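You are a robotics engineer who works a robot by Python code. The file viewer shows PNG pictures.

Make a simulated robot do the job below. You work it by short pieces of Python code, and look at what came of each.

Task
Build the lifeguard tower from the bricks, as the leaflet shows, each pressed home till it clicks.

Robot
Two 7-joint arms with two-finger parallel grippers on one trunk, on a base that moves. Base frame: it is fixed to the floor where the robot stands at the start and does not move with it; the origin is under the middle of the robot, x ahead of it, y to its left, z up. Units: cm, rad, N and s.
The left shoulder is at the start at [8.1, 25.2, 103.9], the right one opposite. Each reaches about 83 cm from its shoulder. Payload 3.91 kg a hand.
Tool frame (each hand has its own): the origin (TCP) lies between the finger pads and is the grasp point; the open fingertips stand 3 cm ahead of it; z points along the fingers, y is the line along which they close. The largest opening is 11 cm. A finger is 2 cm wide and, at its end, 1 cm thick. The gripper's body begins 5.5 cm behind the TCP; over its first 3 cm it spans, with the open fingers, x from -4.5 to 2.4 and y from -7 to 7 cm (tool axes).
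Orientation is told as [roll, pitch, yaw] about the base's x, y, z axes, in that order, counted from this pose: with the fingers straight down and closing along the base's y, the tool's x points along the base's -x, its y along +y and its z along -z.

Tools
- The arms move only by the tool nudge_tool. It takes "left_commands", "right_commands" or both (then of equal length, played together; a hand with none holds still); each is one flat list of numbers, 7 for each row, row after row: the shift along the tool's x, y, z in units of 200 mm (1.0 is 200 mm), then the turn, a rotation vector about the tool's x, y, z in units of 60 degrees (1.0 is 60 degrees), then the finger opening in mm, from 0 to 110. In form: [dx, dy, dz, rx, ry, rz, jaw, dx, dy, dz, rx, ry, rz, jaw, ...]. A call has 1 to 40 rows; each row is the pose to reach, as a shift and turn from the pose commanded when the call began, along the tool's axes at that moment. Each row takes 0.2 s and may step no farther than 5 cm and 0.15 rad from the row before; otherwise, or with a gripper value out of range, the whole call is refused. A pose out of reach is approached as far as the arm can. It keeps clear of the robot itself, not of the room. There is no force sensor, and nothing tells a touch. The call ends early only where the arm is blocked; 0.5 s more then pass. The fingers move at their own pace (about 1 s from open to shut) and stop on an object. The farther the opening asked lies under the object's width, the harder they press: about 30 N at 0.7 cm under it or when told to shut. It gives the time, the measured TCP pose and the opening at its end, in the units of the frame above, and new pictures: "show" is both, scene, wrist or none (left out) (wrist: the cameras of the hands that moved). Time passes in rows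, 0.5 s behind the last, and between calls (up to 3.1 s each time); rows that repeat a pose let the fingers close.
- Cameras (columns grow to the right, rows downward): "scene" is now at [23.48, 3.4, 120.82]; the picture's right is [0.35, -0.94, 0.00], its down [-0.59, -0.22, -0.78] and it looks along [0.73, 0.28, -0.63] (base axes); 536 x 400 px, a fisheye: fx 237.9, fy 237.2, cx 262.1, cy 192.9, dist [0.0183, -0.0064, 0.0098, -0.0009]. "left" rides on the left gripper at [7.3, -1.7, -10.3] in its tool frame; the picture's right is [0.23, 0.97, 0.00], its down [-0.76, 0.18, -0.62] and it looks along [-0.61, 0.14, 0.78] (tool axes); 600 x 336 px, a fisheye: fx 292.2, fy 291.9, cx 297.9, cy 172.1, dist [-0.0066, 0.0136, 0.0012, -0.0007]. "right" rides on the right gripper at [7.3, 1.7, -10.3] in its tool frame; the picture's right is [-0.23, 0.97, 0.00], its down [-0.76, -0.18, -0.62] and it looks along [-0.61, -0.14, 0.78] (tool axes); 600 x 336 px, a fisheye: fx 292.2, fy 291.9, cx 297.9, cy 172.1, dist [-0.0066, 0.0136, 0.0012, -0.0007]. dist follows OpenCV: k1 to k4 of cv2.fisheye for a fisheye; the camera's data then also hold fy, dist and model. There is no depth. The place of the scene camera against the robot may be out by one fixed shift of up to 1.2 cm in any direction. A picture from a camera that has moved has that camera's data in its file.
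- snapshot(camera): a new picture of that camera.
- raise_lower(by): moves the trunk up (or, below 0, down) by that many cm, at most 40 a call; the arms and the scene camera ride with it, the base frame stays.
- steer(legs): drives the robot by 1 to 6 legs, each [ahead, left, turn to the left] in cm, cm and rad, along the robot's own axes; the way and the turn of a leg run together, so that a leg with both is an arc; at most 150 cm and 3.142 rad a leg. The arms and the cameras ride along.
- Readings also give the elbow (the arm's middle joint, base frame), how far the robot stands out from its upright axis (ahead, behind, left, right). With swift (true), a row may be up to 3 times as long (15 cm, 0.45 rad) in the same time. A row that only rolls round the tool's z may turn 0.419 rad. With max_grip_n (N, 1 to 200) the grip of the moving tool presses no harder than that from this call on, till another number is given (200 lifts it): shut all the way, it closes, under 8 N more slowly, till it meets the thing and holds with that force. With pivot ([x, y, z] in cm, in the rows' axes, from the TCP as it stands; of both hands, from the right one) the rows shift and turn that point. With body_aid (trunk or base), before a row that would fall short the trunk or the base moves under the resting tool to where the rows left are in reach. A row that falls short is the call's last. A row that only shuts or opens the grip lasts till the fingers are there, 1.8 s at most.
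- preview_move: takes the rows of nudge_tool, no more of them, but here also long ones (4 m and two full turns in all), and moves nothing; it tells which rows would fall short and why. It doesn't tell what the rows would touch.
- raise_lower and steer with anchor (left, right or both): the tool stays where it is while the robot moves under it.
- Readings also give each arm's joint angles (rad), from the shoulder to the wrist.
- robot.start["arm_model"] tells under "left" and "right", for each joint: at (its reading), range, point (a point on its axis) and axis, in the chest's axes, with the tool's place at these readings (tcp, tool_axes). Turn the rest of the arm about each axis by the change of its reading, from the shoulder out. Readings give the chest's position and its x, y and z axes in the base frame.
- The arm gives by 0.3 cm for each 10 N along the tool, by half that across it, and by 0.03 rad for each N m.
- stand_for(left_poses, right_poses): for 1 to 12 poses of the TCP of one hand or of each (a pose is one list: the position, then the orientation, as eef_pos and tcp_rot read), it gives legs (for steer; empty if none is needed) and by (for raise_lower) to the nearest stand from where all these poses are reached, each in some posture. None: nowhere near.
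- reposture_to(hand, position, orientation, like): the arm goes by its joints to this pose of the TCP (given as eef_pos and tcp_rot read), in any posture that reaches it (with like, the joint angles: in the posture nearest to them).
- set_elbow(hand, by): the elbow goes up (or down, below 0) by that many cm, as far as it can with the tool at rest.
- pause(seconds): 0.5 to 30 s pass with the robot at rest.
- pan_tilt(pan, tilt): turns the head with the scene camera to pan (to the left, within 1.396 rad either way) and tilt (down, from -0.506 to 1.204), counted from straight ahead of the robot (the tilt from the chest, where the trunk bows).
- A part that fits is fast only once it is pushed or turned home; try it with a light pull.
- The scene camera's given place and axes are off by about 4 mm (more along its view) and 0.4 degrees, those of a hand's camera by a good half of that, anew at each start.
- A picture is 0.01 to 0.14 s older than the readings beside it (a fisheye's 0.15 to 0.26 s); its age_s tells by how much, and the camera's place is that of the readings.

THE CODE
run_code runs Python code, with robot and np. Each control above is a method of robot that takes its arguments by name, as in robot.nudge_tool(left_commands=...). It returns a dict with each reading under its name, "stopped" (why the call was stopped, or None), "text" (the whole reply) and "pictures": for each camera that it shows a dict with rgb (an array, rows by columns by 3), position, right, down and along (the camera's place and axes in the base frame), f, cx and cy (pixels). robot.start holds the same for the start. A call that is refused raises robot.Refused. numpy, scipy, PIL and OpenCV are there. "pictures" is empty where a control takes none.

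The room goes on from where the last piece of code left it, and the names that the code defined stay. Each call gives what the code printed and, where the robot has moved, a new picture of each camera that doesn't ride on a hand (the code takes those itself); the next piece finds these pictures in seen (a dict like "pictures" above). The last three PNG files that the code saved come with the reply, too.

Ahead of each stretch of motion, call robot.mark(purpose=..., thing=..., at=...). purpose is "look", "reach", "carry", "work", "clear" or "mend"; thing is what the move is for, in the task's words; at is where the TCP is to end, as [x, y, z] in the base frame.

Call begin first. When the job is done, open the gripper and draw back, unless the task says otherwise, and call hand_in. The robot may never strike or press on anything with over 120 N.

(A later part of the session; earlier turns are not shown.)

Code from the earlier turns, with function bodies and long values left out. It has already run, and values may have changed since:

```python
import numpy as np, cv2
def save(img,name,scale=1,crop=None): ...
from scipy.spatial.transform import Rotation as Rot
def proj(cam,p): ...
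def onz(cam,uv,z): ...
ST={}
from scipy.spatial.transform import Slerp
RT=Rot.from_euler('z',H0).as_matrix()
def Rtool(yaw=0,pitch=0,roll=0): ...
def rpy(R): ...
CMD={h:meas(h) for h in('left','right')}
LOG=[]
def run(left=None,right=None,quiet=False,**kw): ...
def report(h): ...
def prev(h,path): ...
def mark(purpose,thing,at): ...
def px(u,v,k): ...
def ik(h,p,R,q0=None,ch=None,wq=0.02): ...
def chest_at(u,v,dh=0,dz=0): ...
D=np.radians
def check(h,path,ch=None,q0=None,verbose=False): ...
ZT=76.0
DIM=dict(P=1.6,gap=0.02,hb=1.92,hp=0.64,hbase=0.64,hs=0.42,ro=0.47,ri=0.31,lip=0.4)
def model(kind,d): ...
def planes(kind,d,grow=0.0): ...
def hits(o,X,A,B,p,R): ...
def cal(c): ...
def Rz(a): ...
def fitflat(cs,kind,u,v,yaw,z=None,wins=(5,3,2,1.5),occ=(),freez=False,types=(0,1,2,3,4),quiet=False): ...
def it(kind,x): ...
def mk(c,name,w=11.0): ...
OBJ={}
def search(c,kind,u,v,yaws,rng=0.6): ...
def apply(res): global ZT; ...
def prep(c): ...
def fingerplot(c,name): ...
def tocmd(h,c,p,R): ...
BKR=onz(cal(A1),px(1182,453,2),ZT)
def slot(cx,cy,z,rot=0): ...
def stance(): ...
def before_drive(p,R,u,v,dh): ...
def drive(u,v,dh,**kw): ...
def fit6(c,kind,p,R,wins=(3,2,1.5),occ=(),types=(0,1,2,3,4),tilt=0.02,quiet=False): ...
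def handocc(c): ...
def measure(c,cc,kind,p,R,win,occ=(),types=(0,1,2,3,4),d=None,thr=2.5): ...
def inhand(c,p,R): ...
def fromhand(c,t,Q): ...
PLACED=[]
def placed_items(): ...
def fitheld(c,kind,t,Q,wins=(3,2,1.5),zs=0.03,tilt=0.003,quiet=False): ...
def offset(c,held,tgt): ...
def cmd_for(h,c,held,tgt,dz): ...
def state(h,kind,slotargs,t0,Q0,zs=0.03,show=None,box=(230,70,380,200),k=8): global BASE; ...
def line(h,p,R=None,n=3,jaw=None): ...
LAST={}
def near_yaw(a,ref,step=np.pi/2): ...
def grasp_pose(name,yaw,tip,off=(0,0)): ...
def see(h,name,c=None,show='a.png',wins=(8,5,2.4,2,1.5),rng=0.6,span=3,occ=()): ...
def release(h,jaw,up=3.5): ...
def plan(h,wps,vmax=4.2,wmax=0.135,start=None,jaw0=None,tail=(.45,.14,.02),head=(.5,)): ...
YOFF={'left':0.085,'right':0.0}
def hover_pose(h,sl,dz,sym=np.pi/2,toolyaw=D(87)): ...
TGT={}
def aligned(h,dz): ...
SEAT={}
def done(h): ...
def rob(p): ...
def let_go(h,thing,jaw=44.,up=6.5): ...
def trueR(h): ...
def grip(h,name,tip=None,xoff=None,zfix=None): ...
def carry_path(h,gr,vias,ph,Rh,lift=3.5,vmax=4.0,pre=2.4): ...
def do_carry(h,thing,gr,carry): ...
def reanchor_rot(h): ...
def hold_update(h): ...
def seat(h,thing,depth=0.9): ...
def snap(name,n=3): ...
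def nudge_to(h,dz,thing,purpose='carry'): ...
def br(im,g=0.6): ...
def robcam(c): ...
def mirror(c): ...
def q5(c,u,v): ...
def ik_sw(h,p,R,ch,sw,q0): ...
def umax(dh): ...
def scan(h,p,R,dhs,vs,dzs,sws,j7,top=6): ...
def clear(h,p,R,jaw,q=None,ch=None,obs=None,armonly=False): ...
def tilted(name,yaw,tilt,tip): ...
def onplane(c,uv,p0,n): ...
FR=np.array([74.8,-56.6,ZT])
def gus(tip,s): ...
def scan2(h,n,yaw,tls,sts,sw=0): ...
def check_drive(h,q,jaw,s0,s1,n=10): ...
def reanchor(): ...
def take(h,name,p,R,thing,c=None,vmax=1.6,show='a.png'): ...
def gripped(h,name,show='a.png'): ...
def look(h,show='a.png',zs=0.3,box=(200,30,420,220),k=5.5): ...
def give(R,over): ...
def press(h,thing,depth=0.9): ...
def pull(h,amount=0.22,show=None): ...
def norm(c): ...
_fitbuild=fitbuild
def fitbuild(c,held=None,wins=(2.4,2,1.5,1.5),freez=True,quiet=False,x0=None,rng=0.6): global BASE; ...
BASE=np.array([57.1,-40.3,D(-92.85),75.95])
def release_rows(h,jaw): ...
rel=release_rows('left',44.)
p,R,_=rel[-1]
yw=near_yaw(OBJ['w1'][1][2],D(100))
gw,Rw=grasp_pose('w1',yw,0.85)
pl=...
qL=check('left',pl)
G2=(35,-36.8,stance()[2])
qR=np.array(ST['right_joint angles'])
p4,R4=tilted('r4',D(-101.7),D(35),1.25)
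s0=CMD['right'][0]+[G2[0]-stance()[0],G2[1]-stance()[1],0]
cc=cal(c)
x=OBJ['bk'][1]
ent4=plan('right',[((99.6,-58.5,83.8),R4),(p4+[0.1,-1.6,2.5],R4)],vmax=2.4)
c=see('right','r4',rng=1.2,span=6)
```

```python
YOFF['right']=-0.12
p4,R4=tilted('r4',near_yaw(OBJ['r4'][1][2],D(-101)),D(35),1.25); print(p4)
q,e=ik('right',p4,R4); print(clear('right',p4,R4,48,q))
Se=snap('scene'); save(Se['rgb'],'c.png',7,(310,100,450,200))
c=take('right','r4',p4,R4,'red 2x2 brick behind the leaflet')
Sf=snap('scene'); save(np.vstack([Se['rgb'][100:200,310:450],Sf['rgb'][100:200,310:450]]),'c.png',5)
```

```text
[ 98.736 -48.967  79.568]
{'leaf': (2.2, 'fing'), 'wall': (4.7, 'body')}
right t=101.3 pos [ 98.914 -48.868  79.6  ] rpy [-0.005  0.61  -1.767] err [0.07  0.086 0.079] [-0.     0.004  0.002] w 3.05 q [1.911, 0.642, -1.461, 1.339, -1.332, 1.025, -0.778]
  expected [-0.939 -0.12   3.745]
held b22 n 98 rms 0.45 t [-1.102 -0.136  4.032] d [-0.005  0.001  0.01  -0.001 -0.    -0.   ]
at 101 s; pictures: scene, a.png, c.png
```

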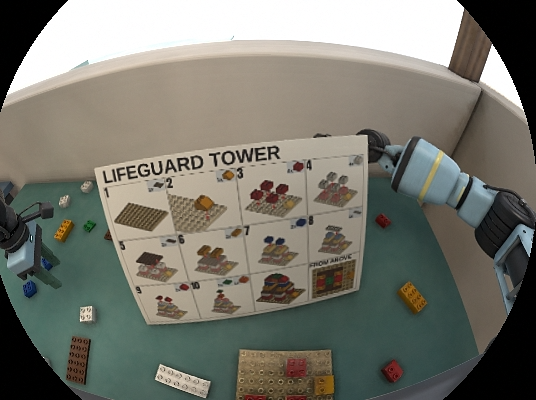

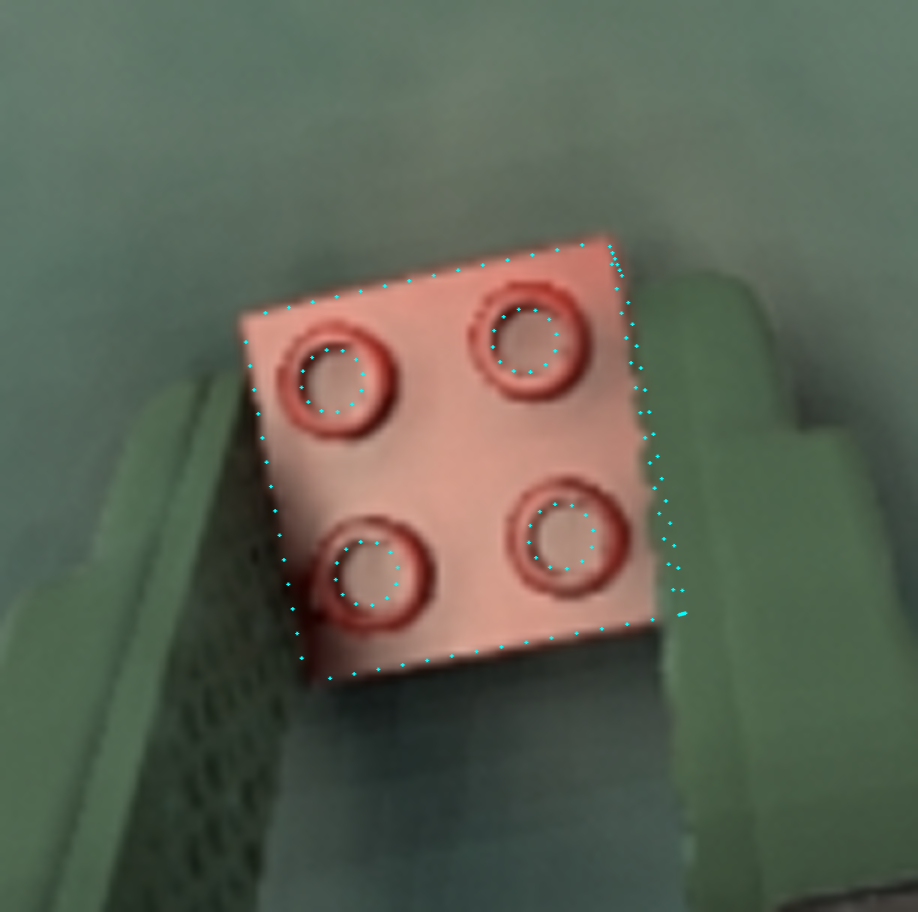

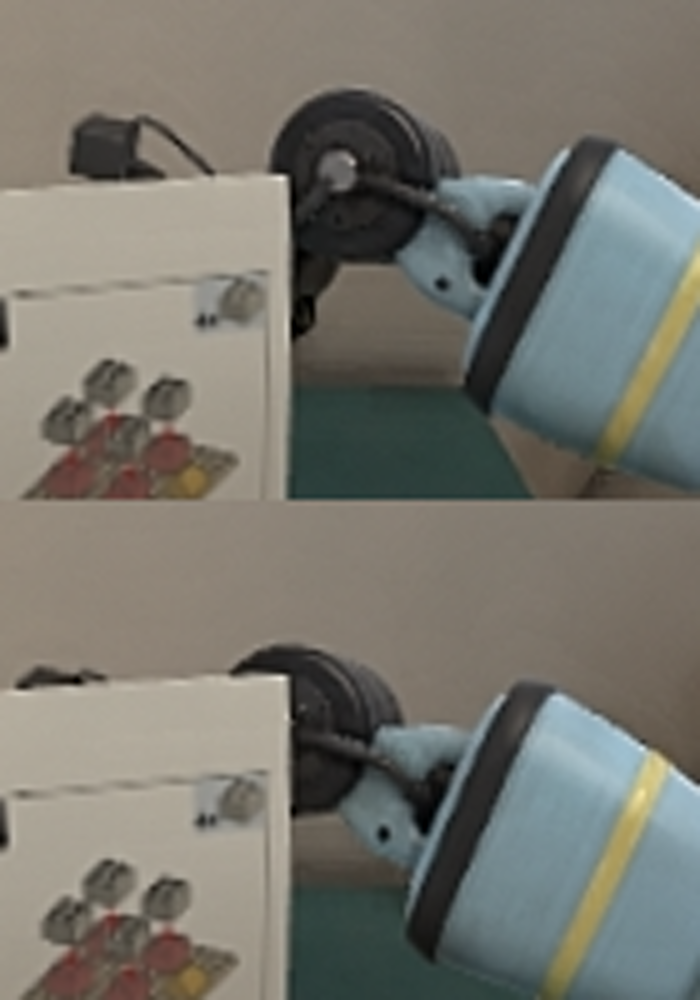

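```python
p,R=CMD['right']
ex=plan('right',[(p+[0.2,-2.0,2.6],R),((99.5,-57,84.3),R),((98,-65.5,85),R)],vmax=2.8,tail=(.5,.15)); qR=check('right',ex); print(prev('right',ex))
N3=(15,-34.5,stance()[2]); check_drive('right',qR,30,stance(),N3)
mark('carry','red 2x2 brick',ex[-1][0]); run(right=ex); drive(*N3); reanchor()
ph,Rh=hover_pose('right',(2,6,0,0),0.46+0.9,toolyaw=D(-93)); print(ph,rpy(Rh),TGT)
carry=plan('right',[((66,-58,86),Rh),((60.6,-43,85.5),Rh),(ph+[0,-0.3,1.8],Rh),(ph,Rh)],vmax=3.6); check('right',carry); print(prev('right',carry))
```

```text
right 9 rows {'leaf': (3.0, 'wrist', 0), 'wall': (3.9, 'body', 3)} ikerr 0.00 q [ 1.95   0.935 -1.371  1.314 -1.173  1.245 -1.055] elbow [ 66.497 -85.61  100.758]
every row is in reach
drive right {'leaf': (4.0, 'fing', np.float64(0.9)), 'wall': (5.6, 'body', np.float64(0.0)), 'table': (np.float64(8.8), 'chest', np.float64(0.0))} end [ 78.3 -63.   83.9]
right t=103.4 pos [ 97.891 -65.686  85.17 ] rpy [-0.005  0.61  -1.767] err [-0.109 -0.186  0.17 ] [-0.     0.004  0.002] w 3.05 q [1.955, 0.941, -1.375, 1.316, -1.166, 1.25, -1.054]
stance 14.724458930695567 -34.882756616962766 2.384511141076319 t 105.4 out [67.0, 31.5, 65.0, 57.2]
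[ 60.552 -36.824  82.042] [-0.     0.611 -1.622] {'left': (2, 2, 0, 1.5707963267948966), 'right': (2, 6, 0, 1.5707963267948966)}
right 14 rows {'leaf': (5.0, 'fing', 0), 'wall': (3.9, 'elbow', 3)} ikerr 0.00 q [ 1.915  0.698 -1.517  2.047 -1.684  0.961 -0.161] elbow [ 51.538 -77.39   98.36 ]
every row is in reach
at 105 s; pictures: scene
```

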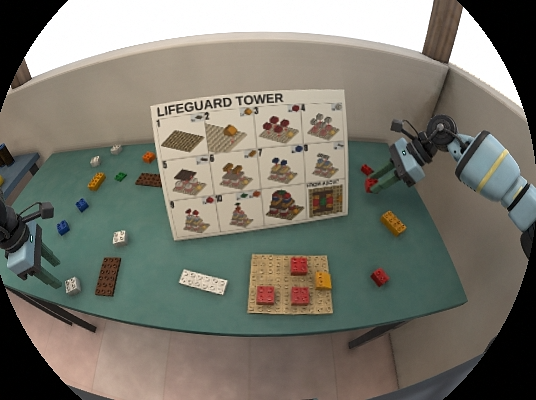

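```python
BASE[3]=ZT+0.05
mark('carry','red 2x2 brick',ph); run(right=carry); o=look('right',box=(180,10,420,220),k=5); hold_update('right')
```

```text
right t=108.6 pos [ 60.463 -36.681  82.01 ] rpy [ 0.005  0.611 -1.619] err [-0.09   0.143 -0.032] [-0.    -0.004 -0.   ] w 3.05 q [1.911, 0.693, -1.511, 2.046, -1.693, 0.965, -0.155]
  off [0.001 0.198 1.718] rot [-0.002 -0.007  0.005] held [-1.027 -0.13   3.951] base [ 57.026 -40.015  75.768] -93.27 tcp-cmd [-0.012  0.191 -0.089] w 3.05
at 109 s; pictures: scene, a.png
```

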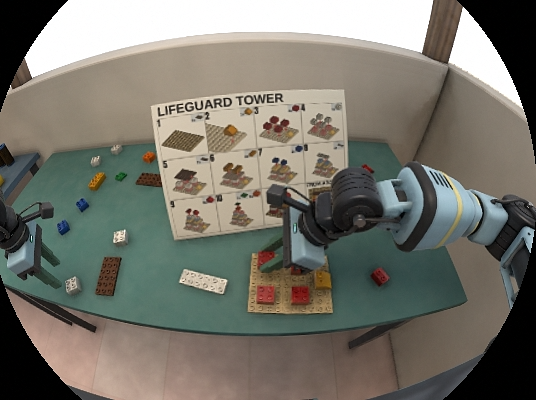

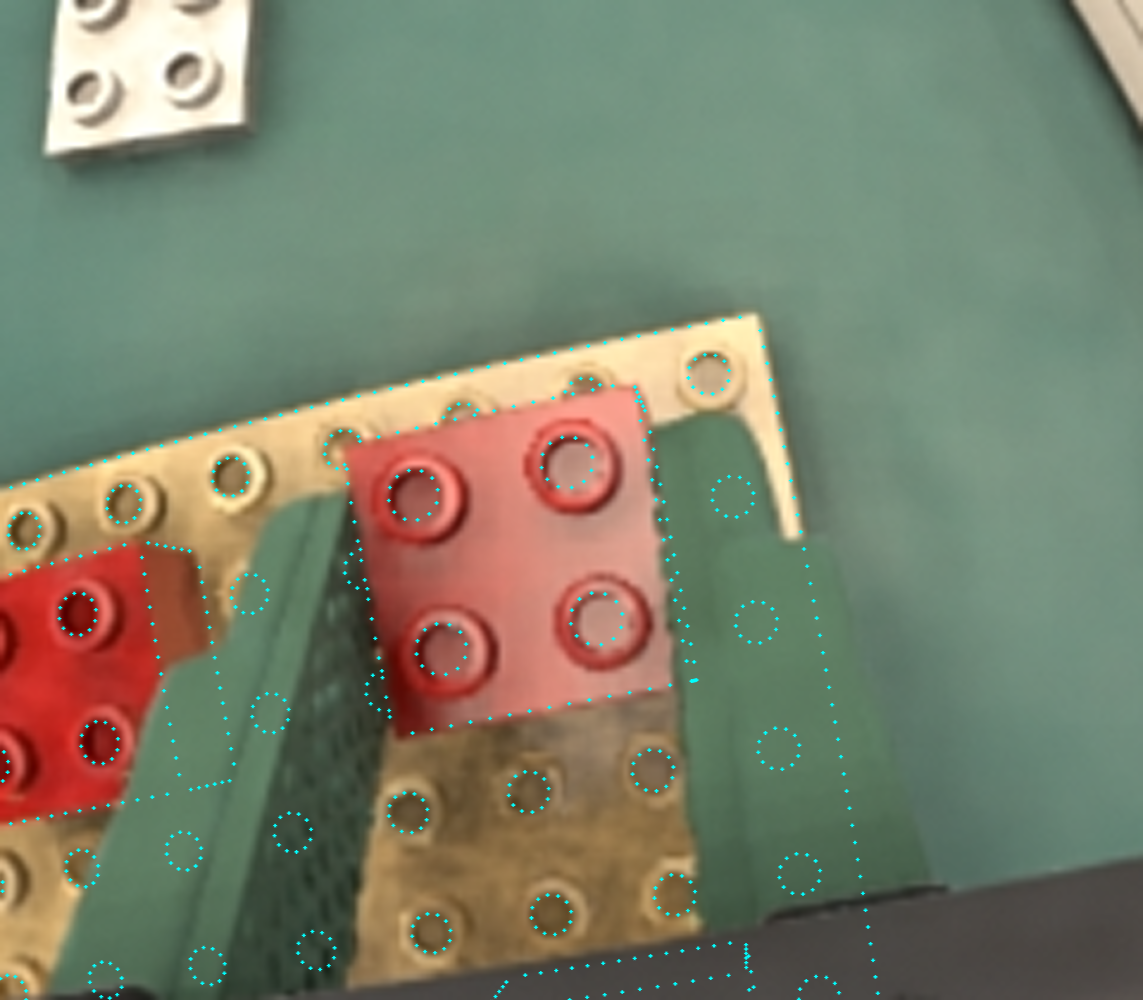

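```python
def seat(h,thing,depth=0.9,amount=0.2):
    hold_update(h); o=press(h,thing,depth)
    if abs(o[0][2])<0.11 and np.hypot(*o[0][:2])<0.1:
        o=pull(h,amount)
        if abs(o[0][2])<0.11 and np.hypot(*o[0][:2])<0.1: done(h); print('SEATED',PLACED[-1]); return True
    print('NOT SEATED'); return False
o=nudge_to('right',0.8,'red 2x2 brick')
if np.hypot(*o[0][:2])<0.13: seat('right','red 2x2 brick',depth=0.9)
```

```text
off [-0.089  0.03   1.03 ] rot [-0.    -0.009  0.01 ] held [-1.021 -0.107  3.94 ] base [ 57.144 -40.081  75.611] -93.24 tcp-cmd [ 0.006  0.16  -0.03 ] w 3.05
right t=110.6 pos [ 60.601 -36.936  80.47 ] rpy [ 0.001  0.626 -1.63 ] err [-0.022 -0.132  1.295] [ 0.015 -0.002  0.006] w 3.05 q [1.894, 0.702, -1.539, 2.032, -1.709, 0.92, -0.168]
  off [ 0.144 -0.01   0.279] rot [ 0.013 -0.007 -0.002] held [-1.012 -0.107  3.924] base [ 56.99  -40.152  75.814] -93.24 tcp-cmd [-0.02  -0.233  1.333] w 3.05
NOT SEATED
at 111 s; pictures: scene, a.png
```

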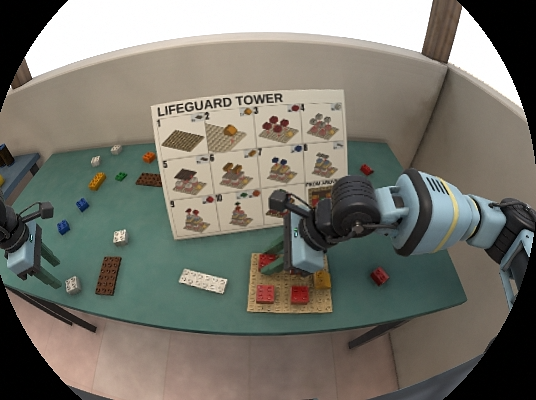

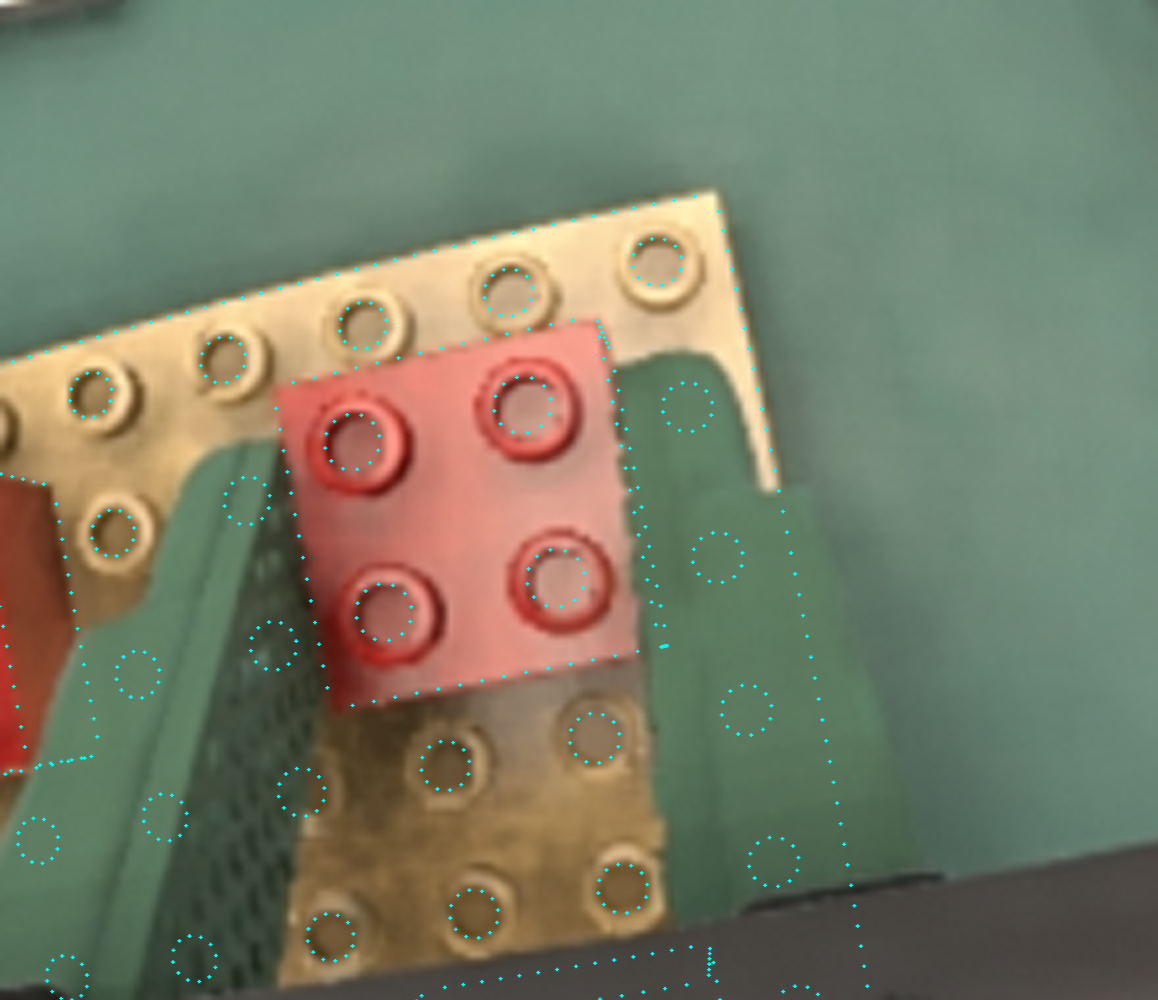

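```python
print([(round(r['clock'],2)) for r in LOG[-12:]])
def lift_clear(h,thing,dz=0.75):
    p,R=SEAT[h]; p0,_=CMD[h]; q=p+[0,0,dz]; mark('mend',thing,q)
    run(**{h:[(p0+(q-p0)*s,R,0.) for s in(0.55,0.9,0.99,0.998,1)]},quiet=True); return look(h)
def nudge_to(h,dz,thing,purpose='carry'):
    p,R=aligned(h,dz); p0,R0_=CMD[h]; sl=Slerp([0,1],Rot.from_matrix([R0_,R])); mark(purpose,thing,p)
    run(**{h:[(p0+(p-p0)*s,sl(s).as_matrix(),0.) for s in(0.85,0.98,0.997,1)]},quiet=True); return look(h)
o=lift_clear('right','red 2x2 brick'); print(ST['clock'])
```

```text
[89.3, 90.8, 91.6, 95.3, 97.3, 99.6, 101.3, 103.4, 105.4, 108.6, 109.1, 110.6]
  off [ 0.122 -0.171  0.487] rot [-0.001 -0.007 -0.007] held [-1.012 -0.114  3.925] base [ 57.022 -40.109  75.732] -93.22 tcp-cmd [-0.002 -0.042 -0.189] w 3.05
111.7
at 112 s; pictures: scene, a.png
```

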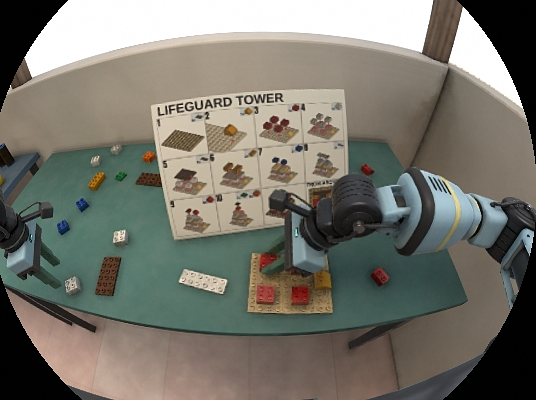

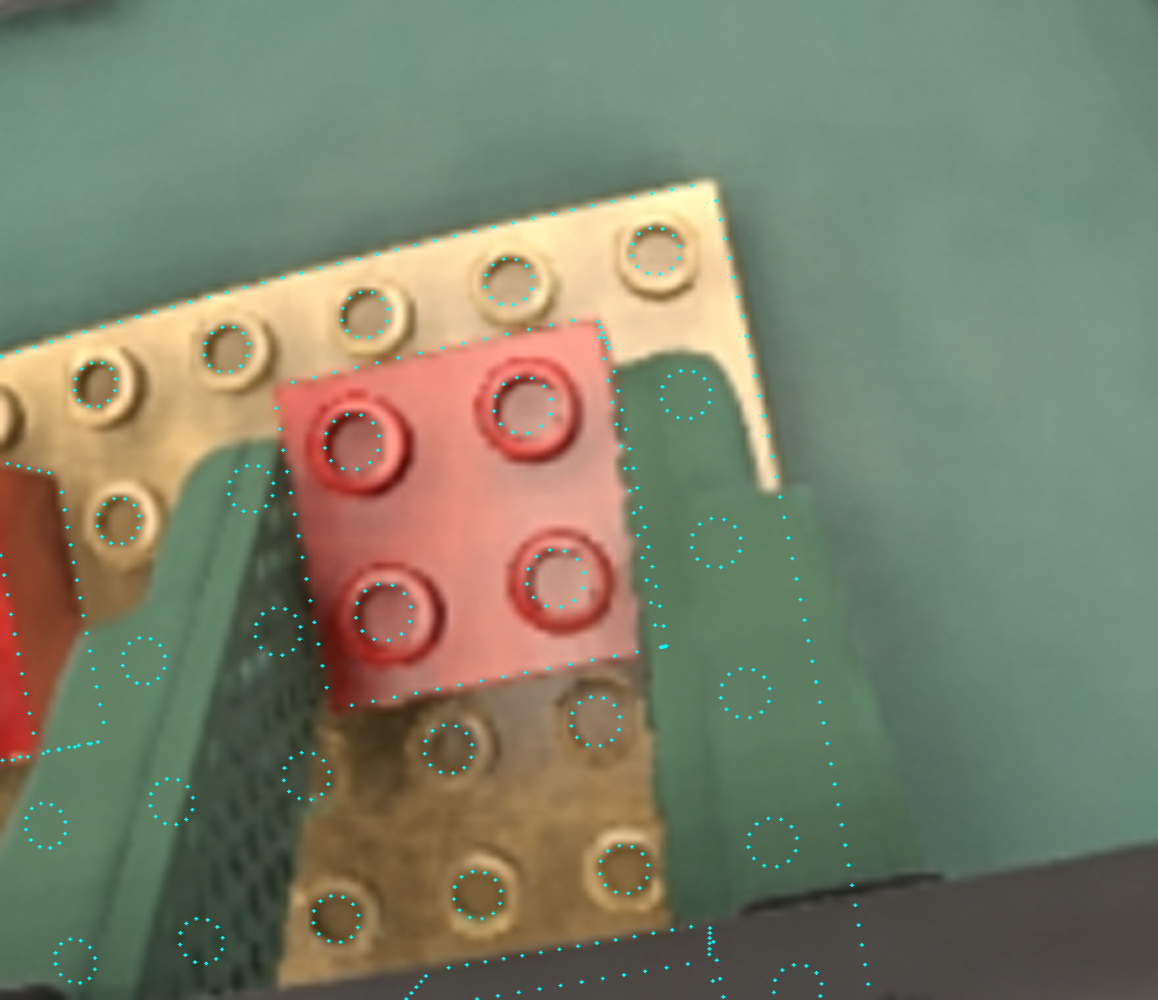

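```python
hold_update('right'); o=nudge_to('right',0.6,'red 2x2 brick','mend'); print(ST['clock'])
```

```text
off [-0.035 -0.06   0.636] rot [-0.001 -0.008  0.002] held [-1.011 -0.109  3.921] base [ 57.119 -40.069  75.857] -93.12 tcp-cmd [ 0.045 -0.054 -0.033] w 3.05
112.6
at 113 s; pictures: scene, a.png
```

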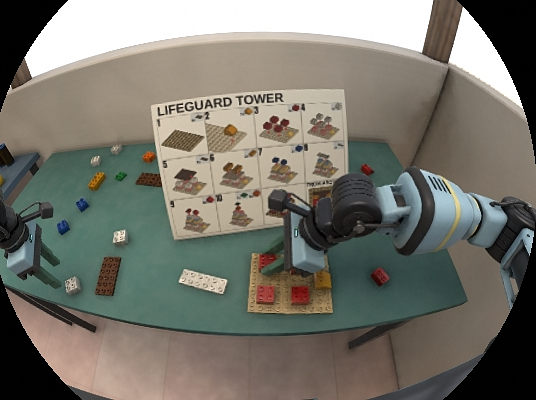

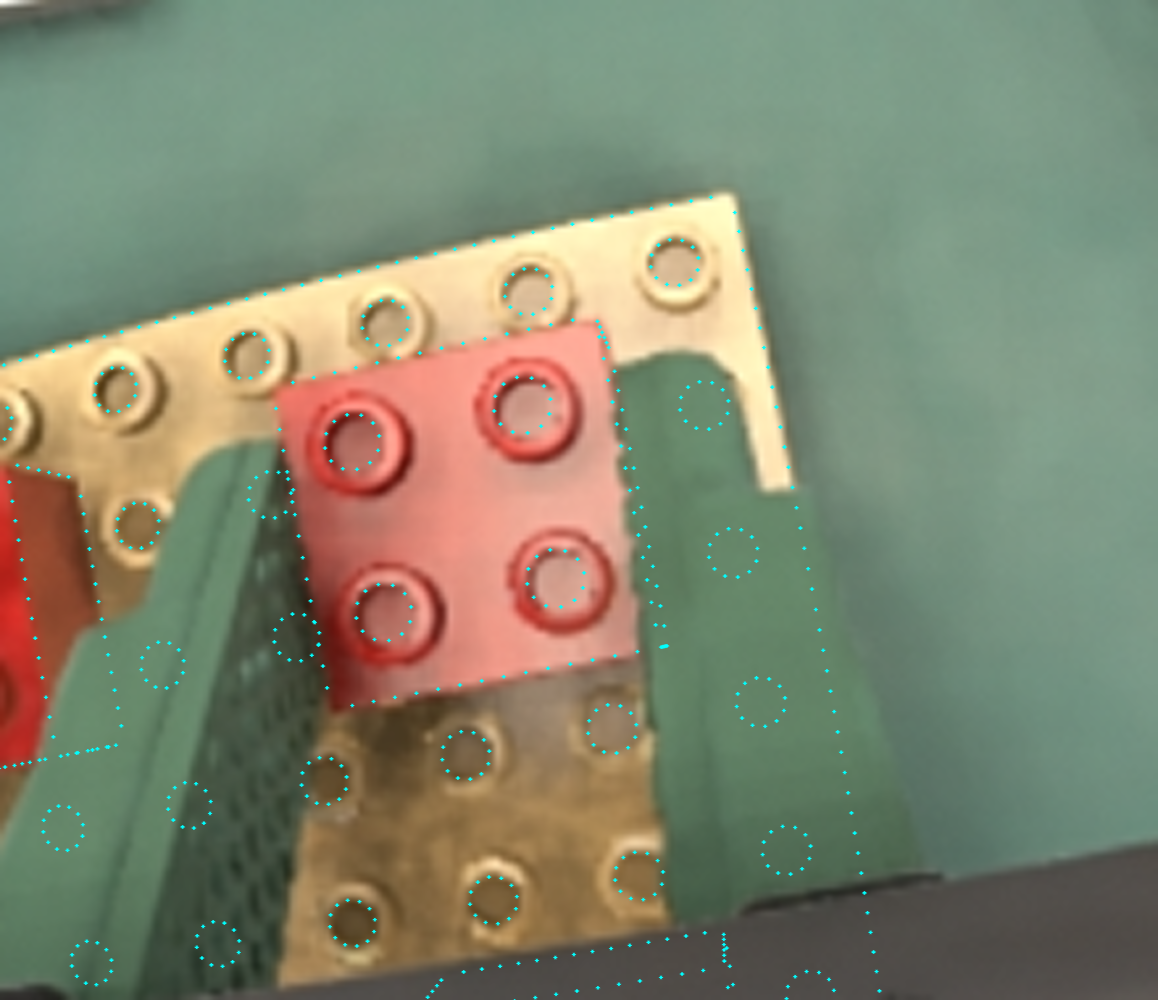

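```python
seat('right','red 2x2 brick',depth=0.95)
```

```text
right t=114.3 pos [ 60.673 -36.694  80.18 ] rpy [ 0.009  0.621 -1.622] err [ 0.117 -0.14   0.829] [ 0.009 -0.008  0.004] w 3.05 q [1.881, 0.691, -1.536, 2.03, -1.726, 0.923, -0.168]
  off [-0.021  0.078 -0.21 ] rot [ 0.012 -0.01   0.001] held [-1.044 -0.125  3.974] base [ 57.141 -39.862  75.832] -93.18 tcp-cmd [ 0.04  -0.092  0.748] w 3.05
NOT SEATED
at 114 s; pictures: scene, a.png
```

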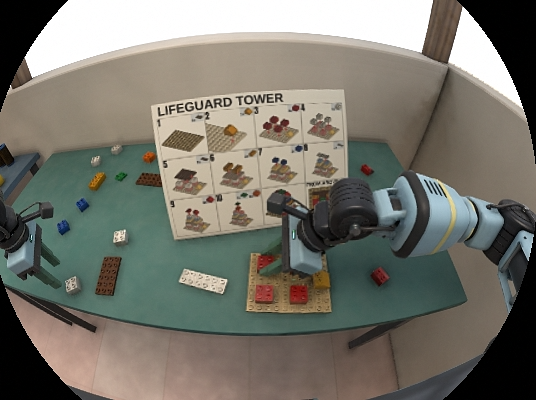

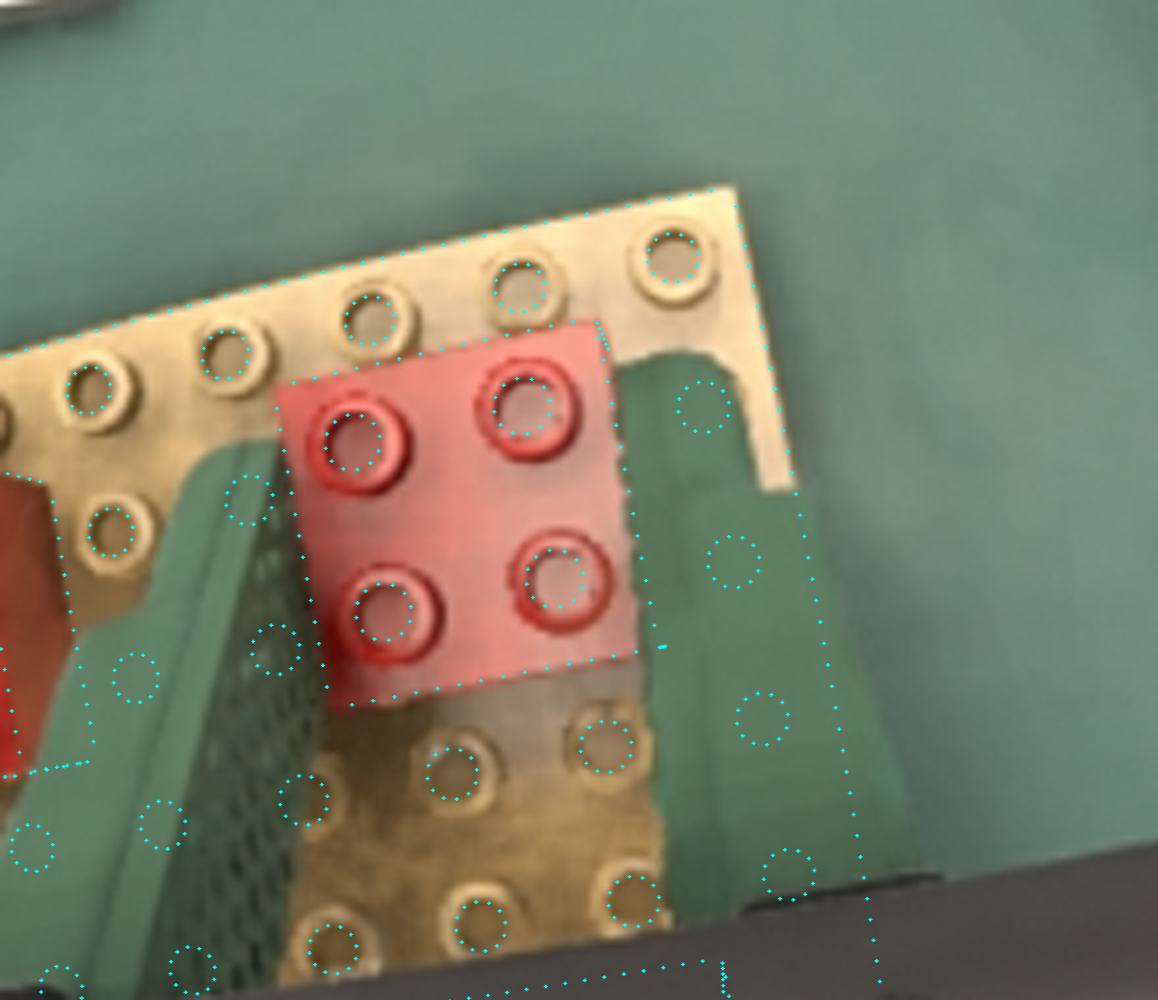

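```python
SEAT['right']=(SEAT['right'][0]-[0,0,0.15],SEAT['right'][1]); ca=LAST['right']
def pull(h,amount=0.2,show=None):
    p,R=SEAT[h]; ca=LAST[h]; q=p+[0,0,amount]; p0,R=CMD[h]
    run(**{h:[(p0+(q-p0)*s,R,0.) for s in(0.65,0.97,0.995,1)]}); o=look(h,show=show)
    save(np.clip(128+3*(norm(LAST[h])-norm(ca)),0,255).astype(np.uint8),'d.png',1.5); return o
o=pull('right',0.22)
```

```text
right t=115.4 pos [ 60.46  -36.667  80.29 ] rpy [ 0.006  0.613 -1.624] err [-0.079  0.154 -0.101] [ 0.001 -0.005  0.004] w 3.05 q [1.887, 0.691, -1.534, 2.037, -1.728, 0.939, -0.154]
  off [-0.013  0.082 -0.192] rot [-0.    -0.006  0.002] held [-1.036 -0.124  3.957] base [ 57.156 -40.012  76.22 ] -93.44 tcp-cmd [0.112 0.063 0.112] w 3.05
at 115 s; pictures: scene, d.png
```

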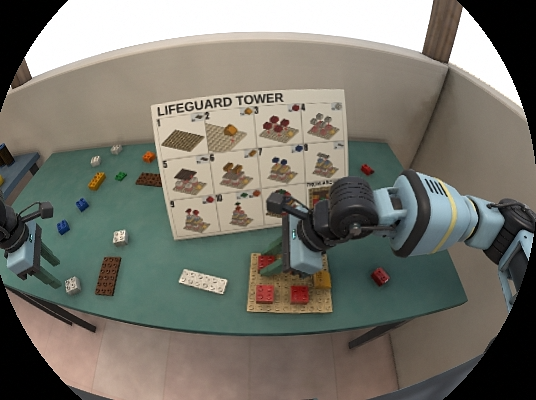

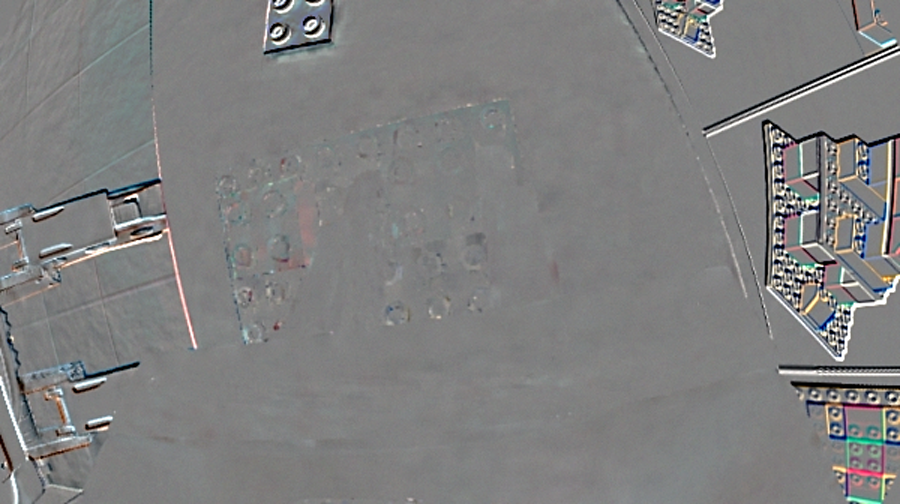

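```python
done('right'); BASE[3]=ZT+0.05
def plan2(h,wps,**kw):
    kw.setdefault('tail',(.45,.14,.03,.005)); return plan(h,wps,**kw)
rel=release_rows('right',46.); p,R,_=rel[-1]
yw=near_yaw(OBJ['y4b'][1][2]+np.pi/2,D(-153),np.pi); g,Rg=grasp_pose('y4b',yw,0.85); print(np.degrees(yw))
pr=plan2('right',[(p-4*R[:,2]+[0,0,0.8],R,46),((63,-54,86),Rtool(D(-118),D(16)),50),(g+[0,0,3.4],Rg,52)],vmax=3.8,start=(p,R),jaw0=46.)
check('right',pr); print(prev('right',rel+pr))
mark('clear','red 2x2 brick',pr[1][0]); run(right=rel,quiet=True)
mark('reach','yellow 2x4 brick',g); run(right=pr); c=see('right','y4b',rng=0.9,span=4.5)
```

```text
-153.01410638999135
right 15 rows {'leaf': (7.0, 'fing', 0), 'wall': (5.4, 'elbow', 8)} ikerr 0.00 q [ 2.113  1.009 -1.585  1.674 -1.596  1.526  0.239] elbow [ 45.328 -85.231 103.548]
every row is in reach
right t=119.6 pos [ 70.551 -67.586  83.14 ] rpy [-0.001  0.    -2.668] err [ 0.005 -0.098  0.029] [0.001 0.    0.002] w 5.13 q [2.114, 1.009, -1.593, 1.67, -1.597, 1.518, 0.234]
b24 u 70.432 v -67.546 yaw -63.28 z 75.861 n 234 med 0.26
  in tool axes [-0.066 -0.126  7.077] yaw err 0.16
at 120 s; pictures: scene, a.png
```

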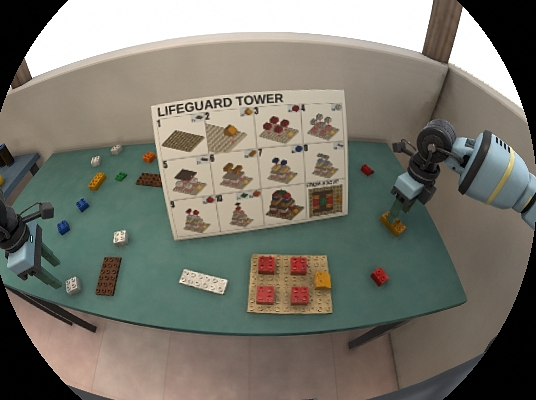

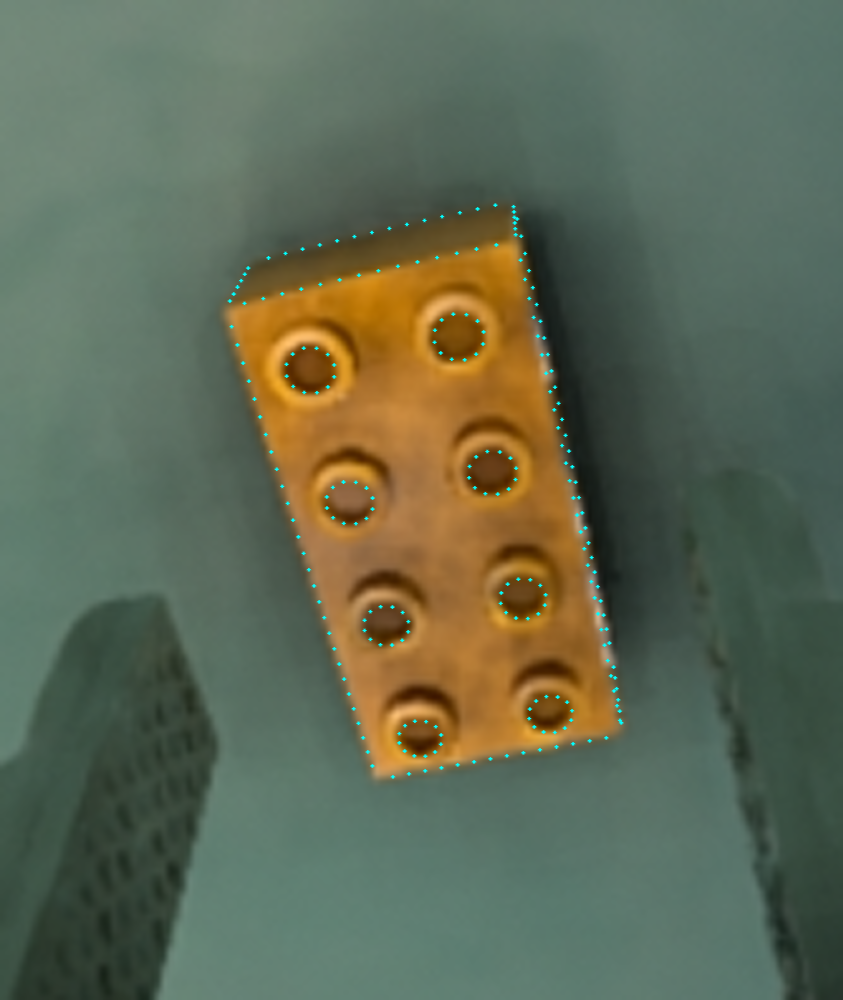

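```python
yw=near_yaw(OBJ['y4b'][1][2]+np.pi/2,D(-153),np.pi); g,Rg=grasp_pose('y4b',yw,0.9)
c=take('right','y4b',g,Rg,'yellow 2x4 brick',show='b.png')
p,R=CMD['right']; pr=plan('right',[(p+[0,-0.5,6.5],R)],vmax=2.5,tail=(.5,.15))
mark('carry','yellow 2x4 brick',pr[-1][0]); run(right=pr,quiet=True)
c=see('left','w1',show=None,rng=0.9)
yw=near_yaw(OBJ['w1'][1][2],D(120)); g,Rg=grasp_pose('w1',yw,0.85)
c=take('left','w1',g,Rg,'white 2x2 brick',vmax=2.2)
```

```text
right t=121.1 pos [ 70.555 -67.65   79.82 ] rpy [-0.001  0.    -2.668] err [ 0.067 -0.132 -0.114] [0.001 0.    0.005] w 3.04 q [2.056, 1.005, -1.607, 1.663, -1.634, 1.459, 0.234]
  expected [-0.107 -0.12   4.004]
held b24 n 223 rms 0.49 t [ 0.017 -0.062  4.018] d [ 0.002  0.    -0.003 -0.     0.002 -0.001]
b22 u 51.862 v 8.900 yaw 33.43 z 75.861 n 146 med 0.29
  in tool axes [0.461 0.485 9.578] yaw err 0.64
left t=124.4 pos [52.072  8.662 79.69 ] rpy [0.001 0.003 2.158] err [ 0.116 -0.172  0.044] [-0.    -0.002  0.003] w 3.05 q [1.838, 1.496, -1.438, 2.154, -1.688, 1.433, -0.363]
  expected [-0.253  0.085  3.872]
held b22 n 135 rms 0.50 t [0.048 0.082 3.792] d [ 0.003 -0.    -0.006  0.    -0.002 -0.002]
at 124 s; pictures: scene, b.png, a.png
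```

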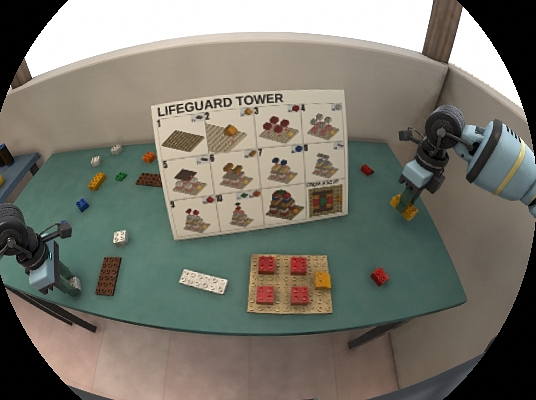

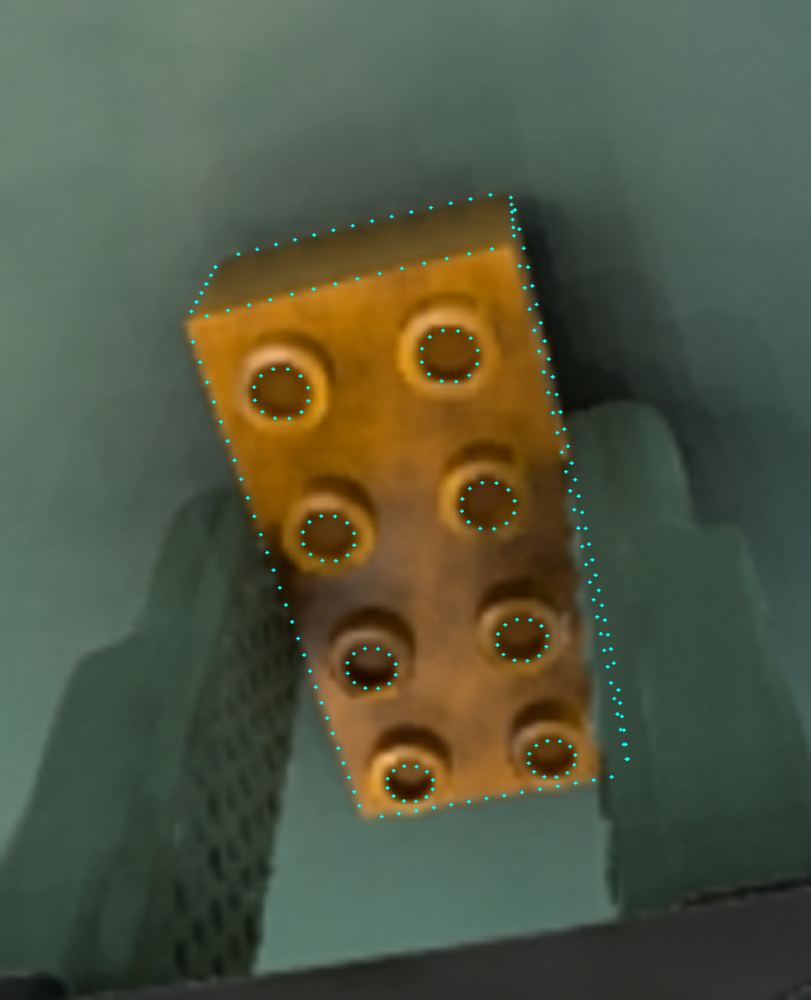

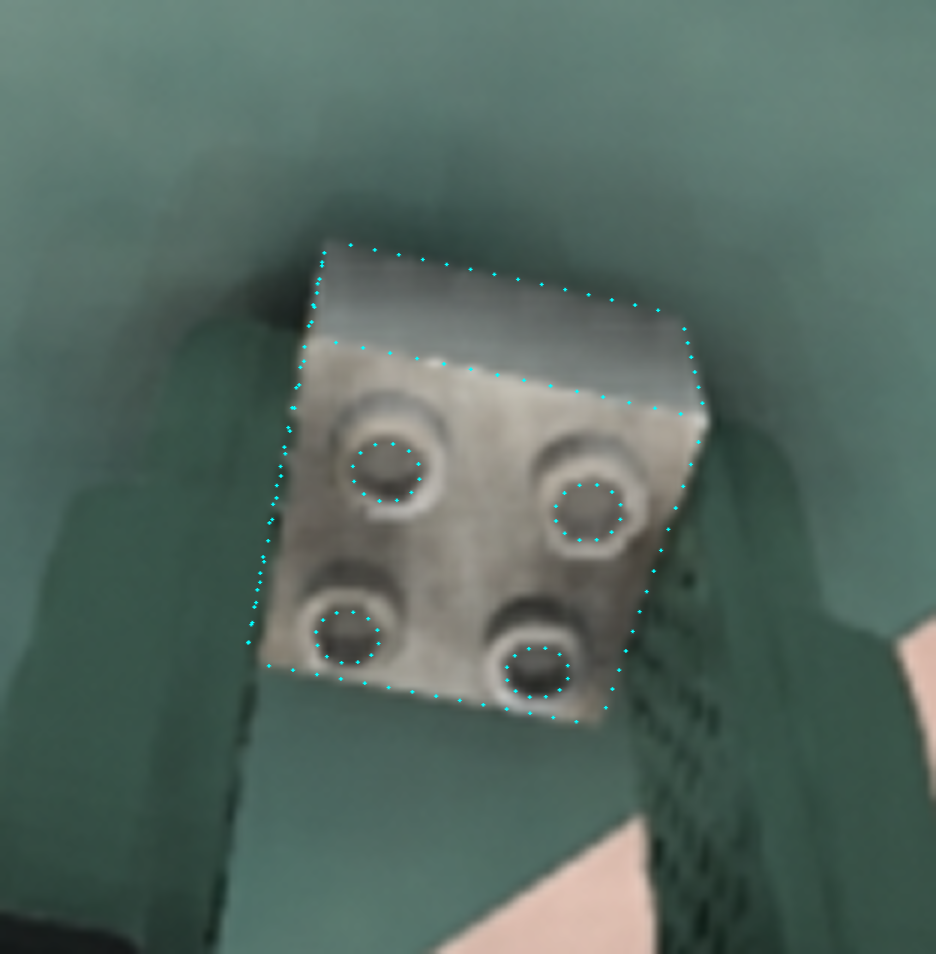

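```python
TAIL=(.45,.14,.03,.005,.001)
def carry_to(h,sl,vias,toolyaw,thing,sym=np.pi/2,lift=3.5,hover=0.46+0.5,pre=2.4,vmax=4.0,go=True):
    ph,Rh=hover_pose(h,sl,hover,sym=sym,toolyaw=toolyaw); p,R=CMD[h]
    vias=[(v[0],Rh) if len(v)==1 else v for v in vias]
    path=plan(h,([(p+[0,0,lift],R)] if lift else [])+vias+[(ph+[0,0,pre],Rh),(ph,Rh)],vmax=vmax,tail=TAIL)
    q=check(h,path); t=prev(h,path); print(t,TGT[h],rpy(Rh))
    if not go or 'every row' not in t: return None
    mark('carry',thing,ph); run(**{h:path}); o=look(h); hold_update(h); return o
def finish(h,thing,o,depth=0.9,tol=0.1):
    for i in range(2):
        if np.hypot(*o[0][:2])+abs(o[1][2])*2<tol+0.03*i+0.02: break
        o=nudge_to(h,0.7,thing); hold_update(h)
    if np.hypot(*o[0][:2])>0.15: print('NOT ALIGNED'); return False
    return seat(h,thing,depth)
o=carry_to('left',(2,2,1.92,0),[((52.5,-12,86.5),Rtool(D(105))),((53.8,-28,87),)],D(87),'white 2x2 brick')
```

```text
left 18 rows {'leaf': (13.7, 'body', 15), 'wall': (47.0, 'wrist', 12)} ikerr 0.00 q [ 2.003  0.197 -1.501  1.921 -1.693  1.658  0.039] elbow [54.39  -4.206 99.912]
every row is in reach (2, 2, 1.92, 1.5707963267948966) [0.    0.    1.511]
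left t=128.3 pos [ 54.311 -35.121  83.21 ] rpy [0.002 0.001 1.51 ] err [-0.024 -0.137 -0.013] [-0.001  0.002 -0.001] w 3.05 q [2.005, 0.194, -1.504, 1.918, -1.691, 1.651, 0.04]
  off [0.176 0.123 0.92 ] rot [ 0.     0.001 -0.004] held [0.037 0.088 3.802] base [ 57.149 -39.973  75.878] -93.02 tcp-cmd [ 0.149  0.12  -0.063] w 3.05
at 128 s; pictures: scene, a.png
```

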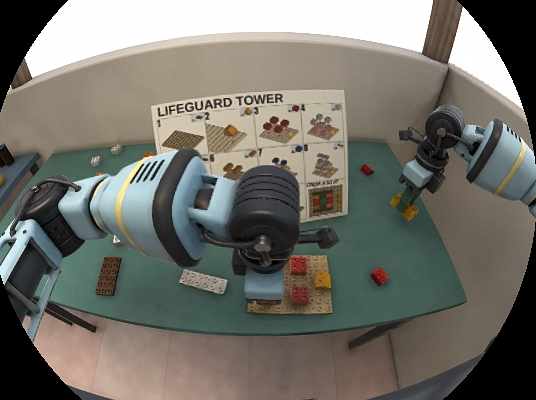

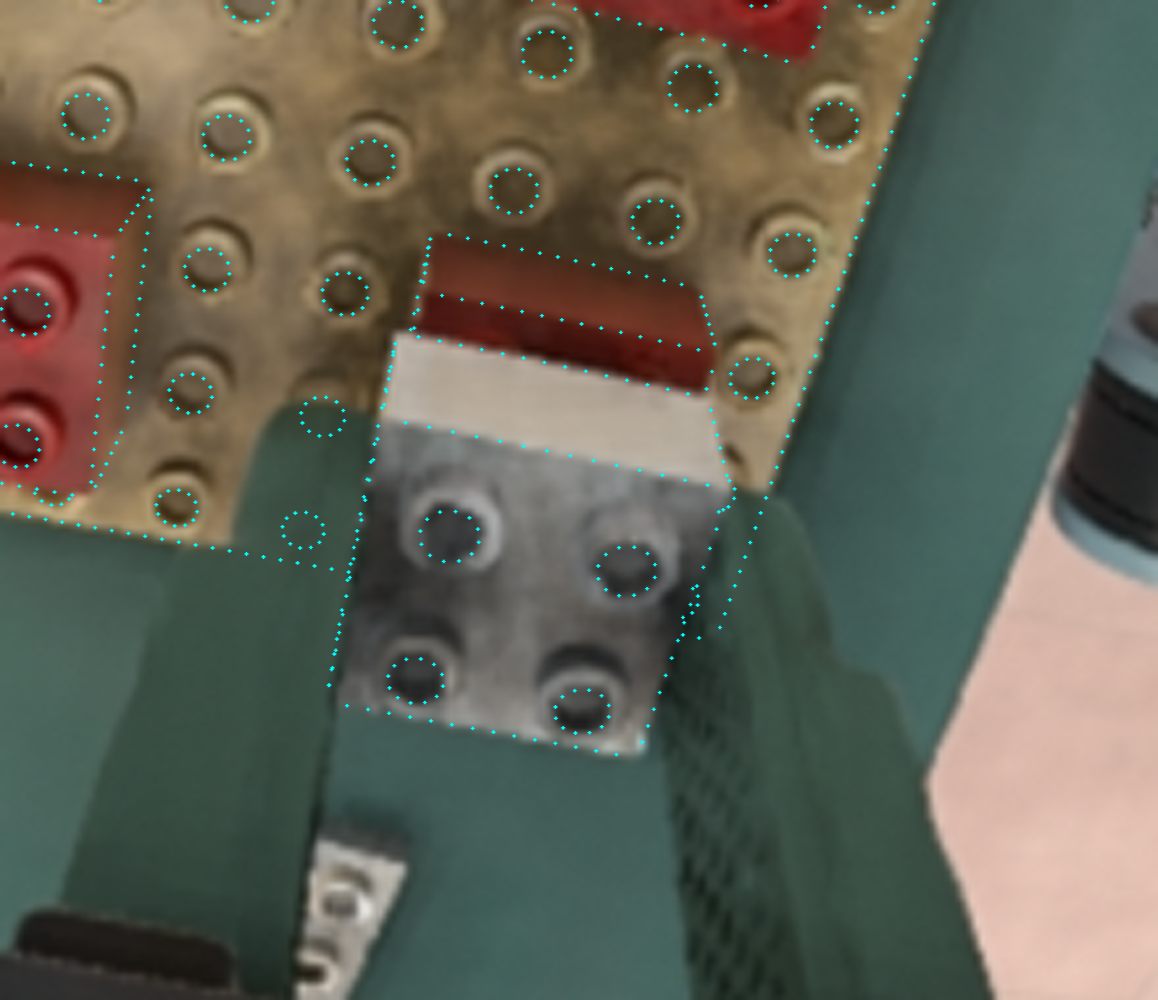

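```python
ok=finish('left','white 2x2 brick',o)
```

```text
off [-0.024  0.001  0.66 ] rot [-0.     0.001 -0.004] held [0.039 0.083 3.795] base [ 57.215 -40.055  75.96 ] -92.96 tcp-cmd [ 0.179  0.041 -0.029] w 3.05
left t=130.8 pos [ 54.192 -35.221  82.3  ] rpy [0.003 0.002 1.519] err [ 0.015 -0.141  0.877] [-0.002  0.003 -0.001] w 3.05 q [1.99, 0.19, -1.518, 1.915, -1.709, 1.641, 0.047]
  off [-0.01   0.015 -0.036] rot [-0.     0.003  0.004] held [0.031 0.084 3.811] base [ 57.164 -40.099  75.983] -93.04 tcp-cmd [ 0.136 -0.011  0.894] w 3.05
left t=131.7 pos [ 54.235 -35.3    82.45 ] rpy [0.003 0.    1.519] err [ 0.057 -0.22  -0.093] [ 0.     0.003 -0.001] w 3.05 q [1.993, 0.19, -1.515, 1.916, -1.705, 1.646, 0.051]
  off [-0.013  0.006 -0.017] rot [0.001 0.003 0.004] held [0.04  0.084 3.793] base [ 57.169 -40.043  76.224] -92.93 tcp-cmd [0.126 0.033 0.017] w 3.05
SEATED ('w1', 'b22', 2, 2, 1.92, 1.5707963267948966)
at 132 s; pictures: scene, a.png, d.png
```

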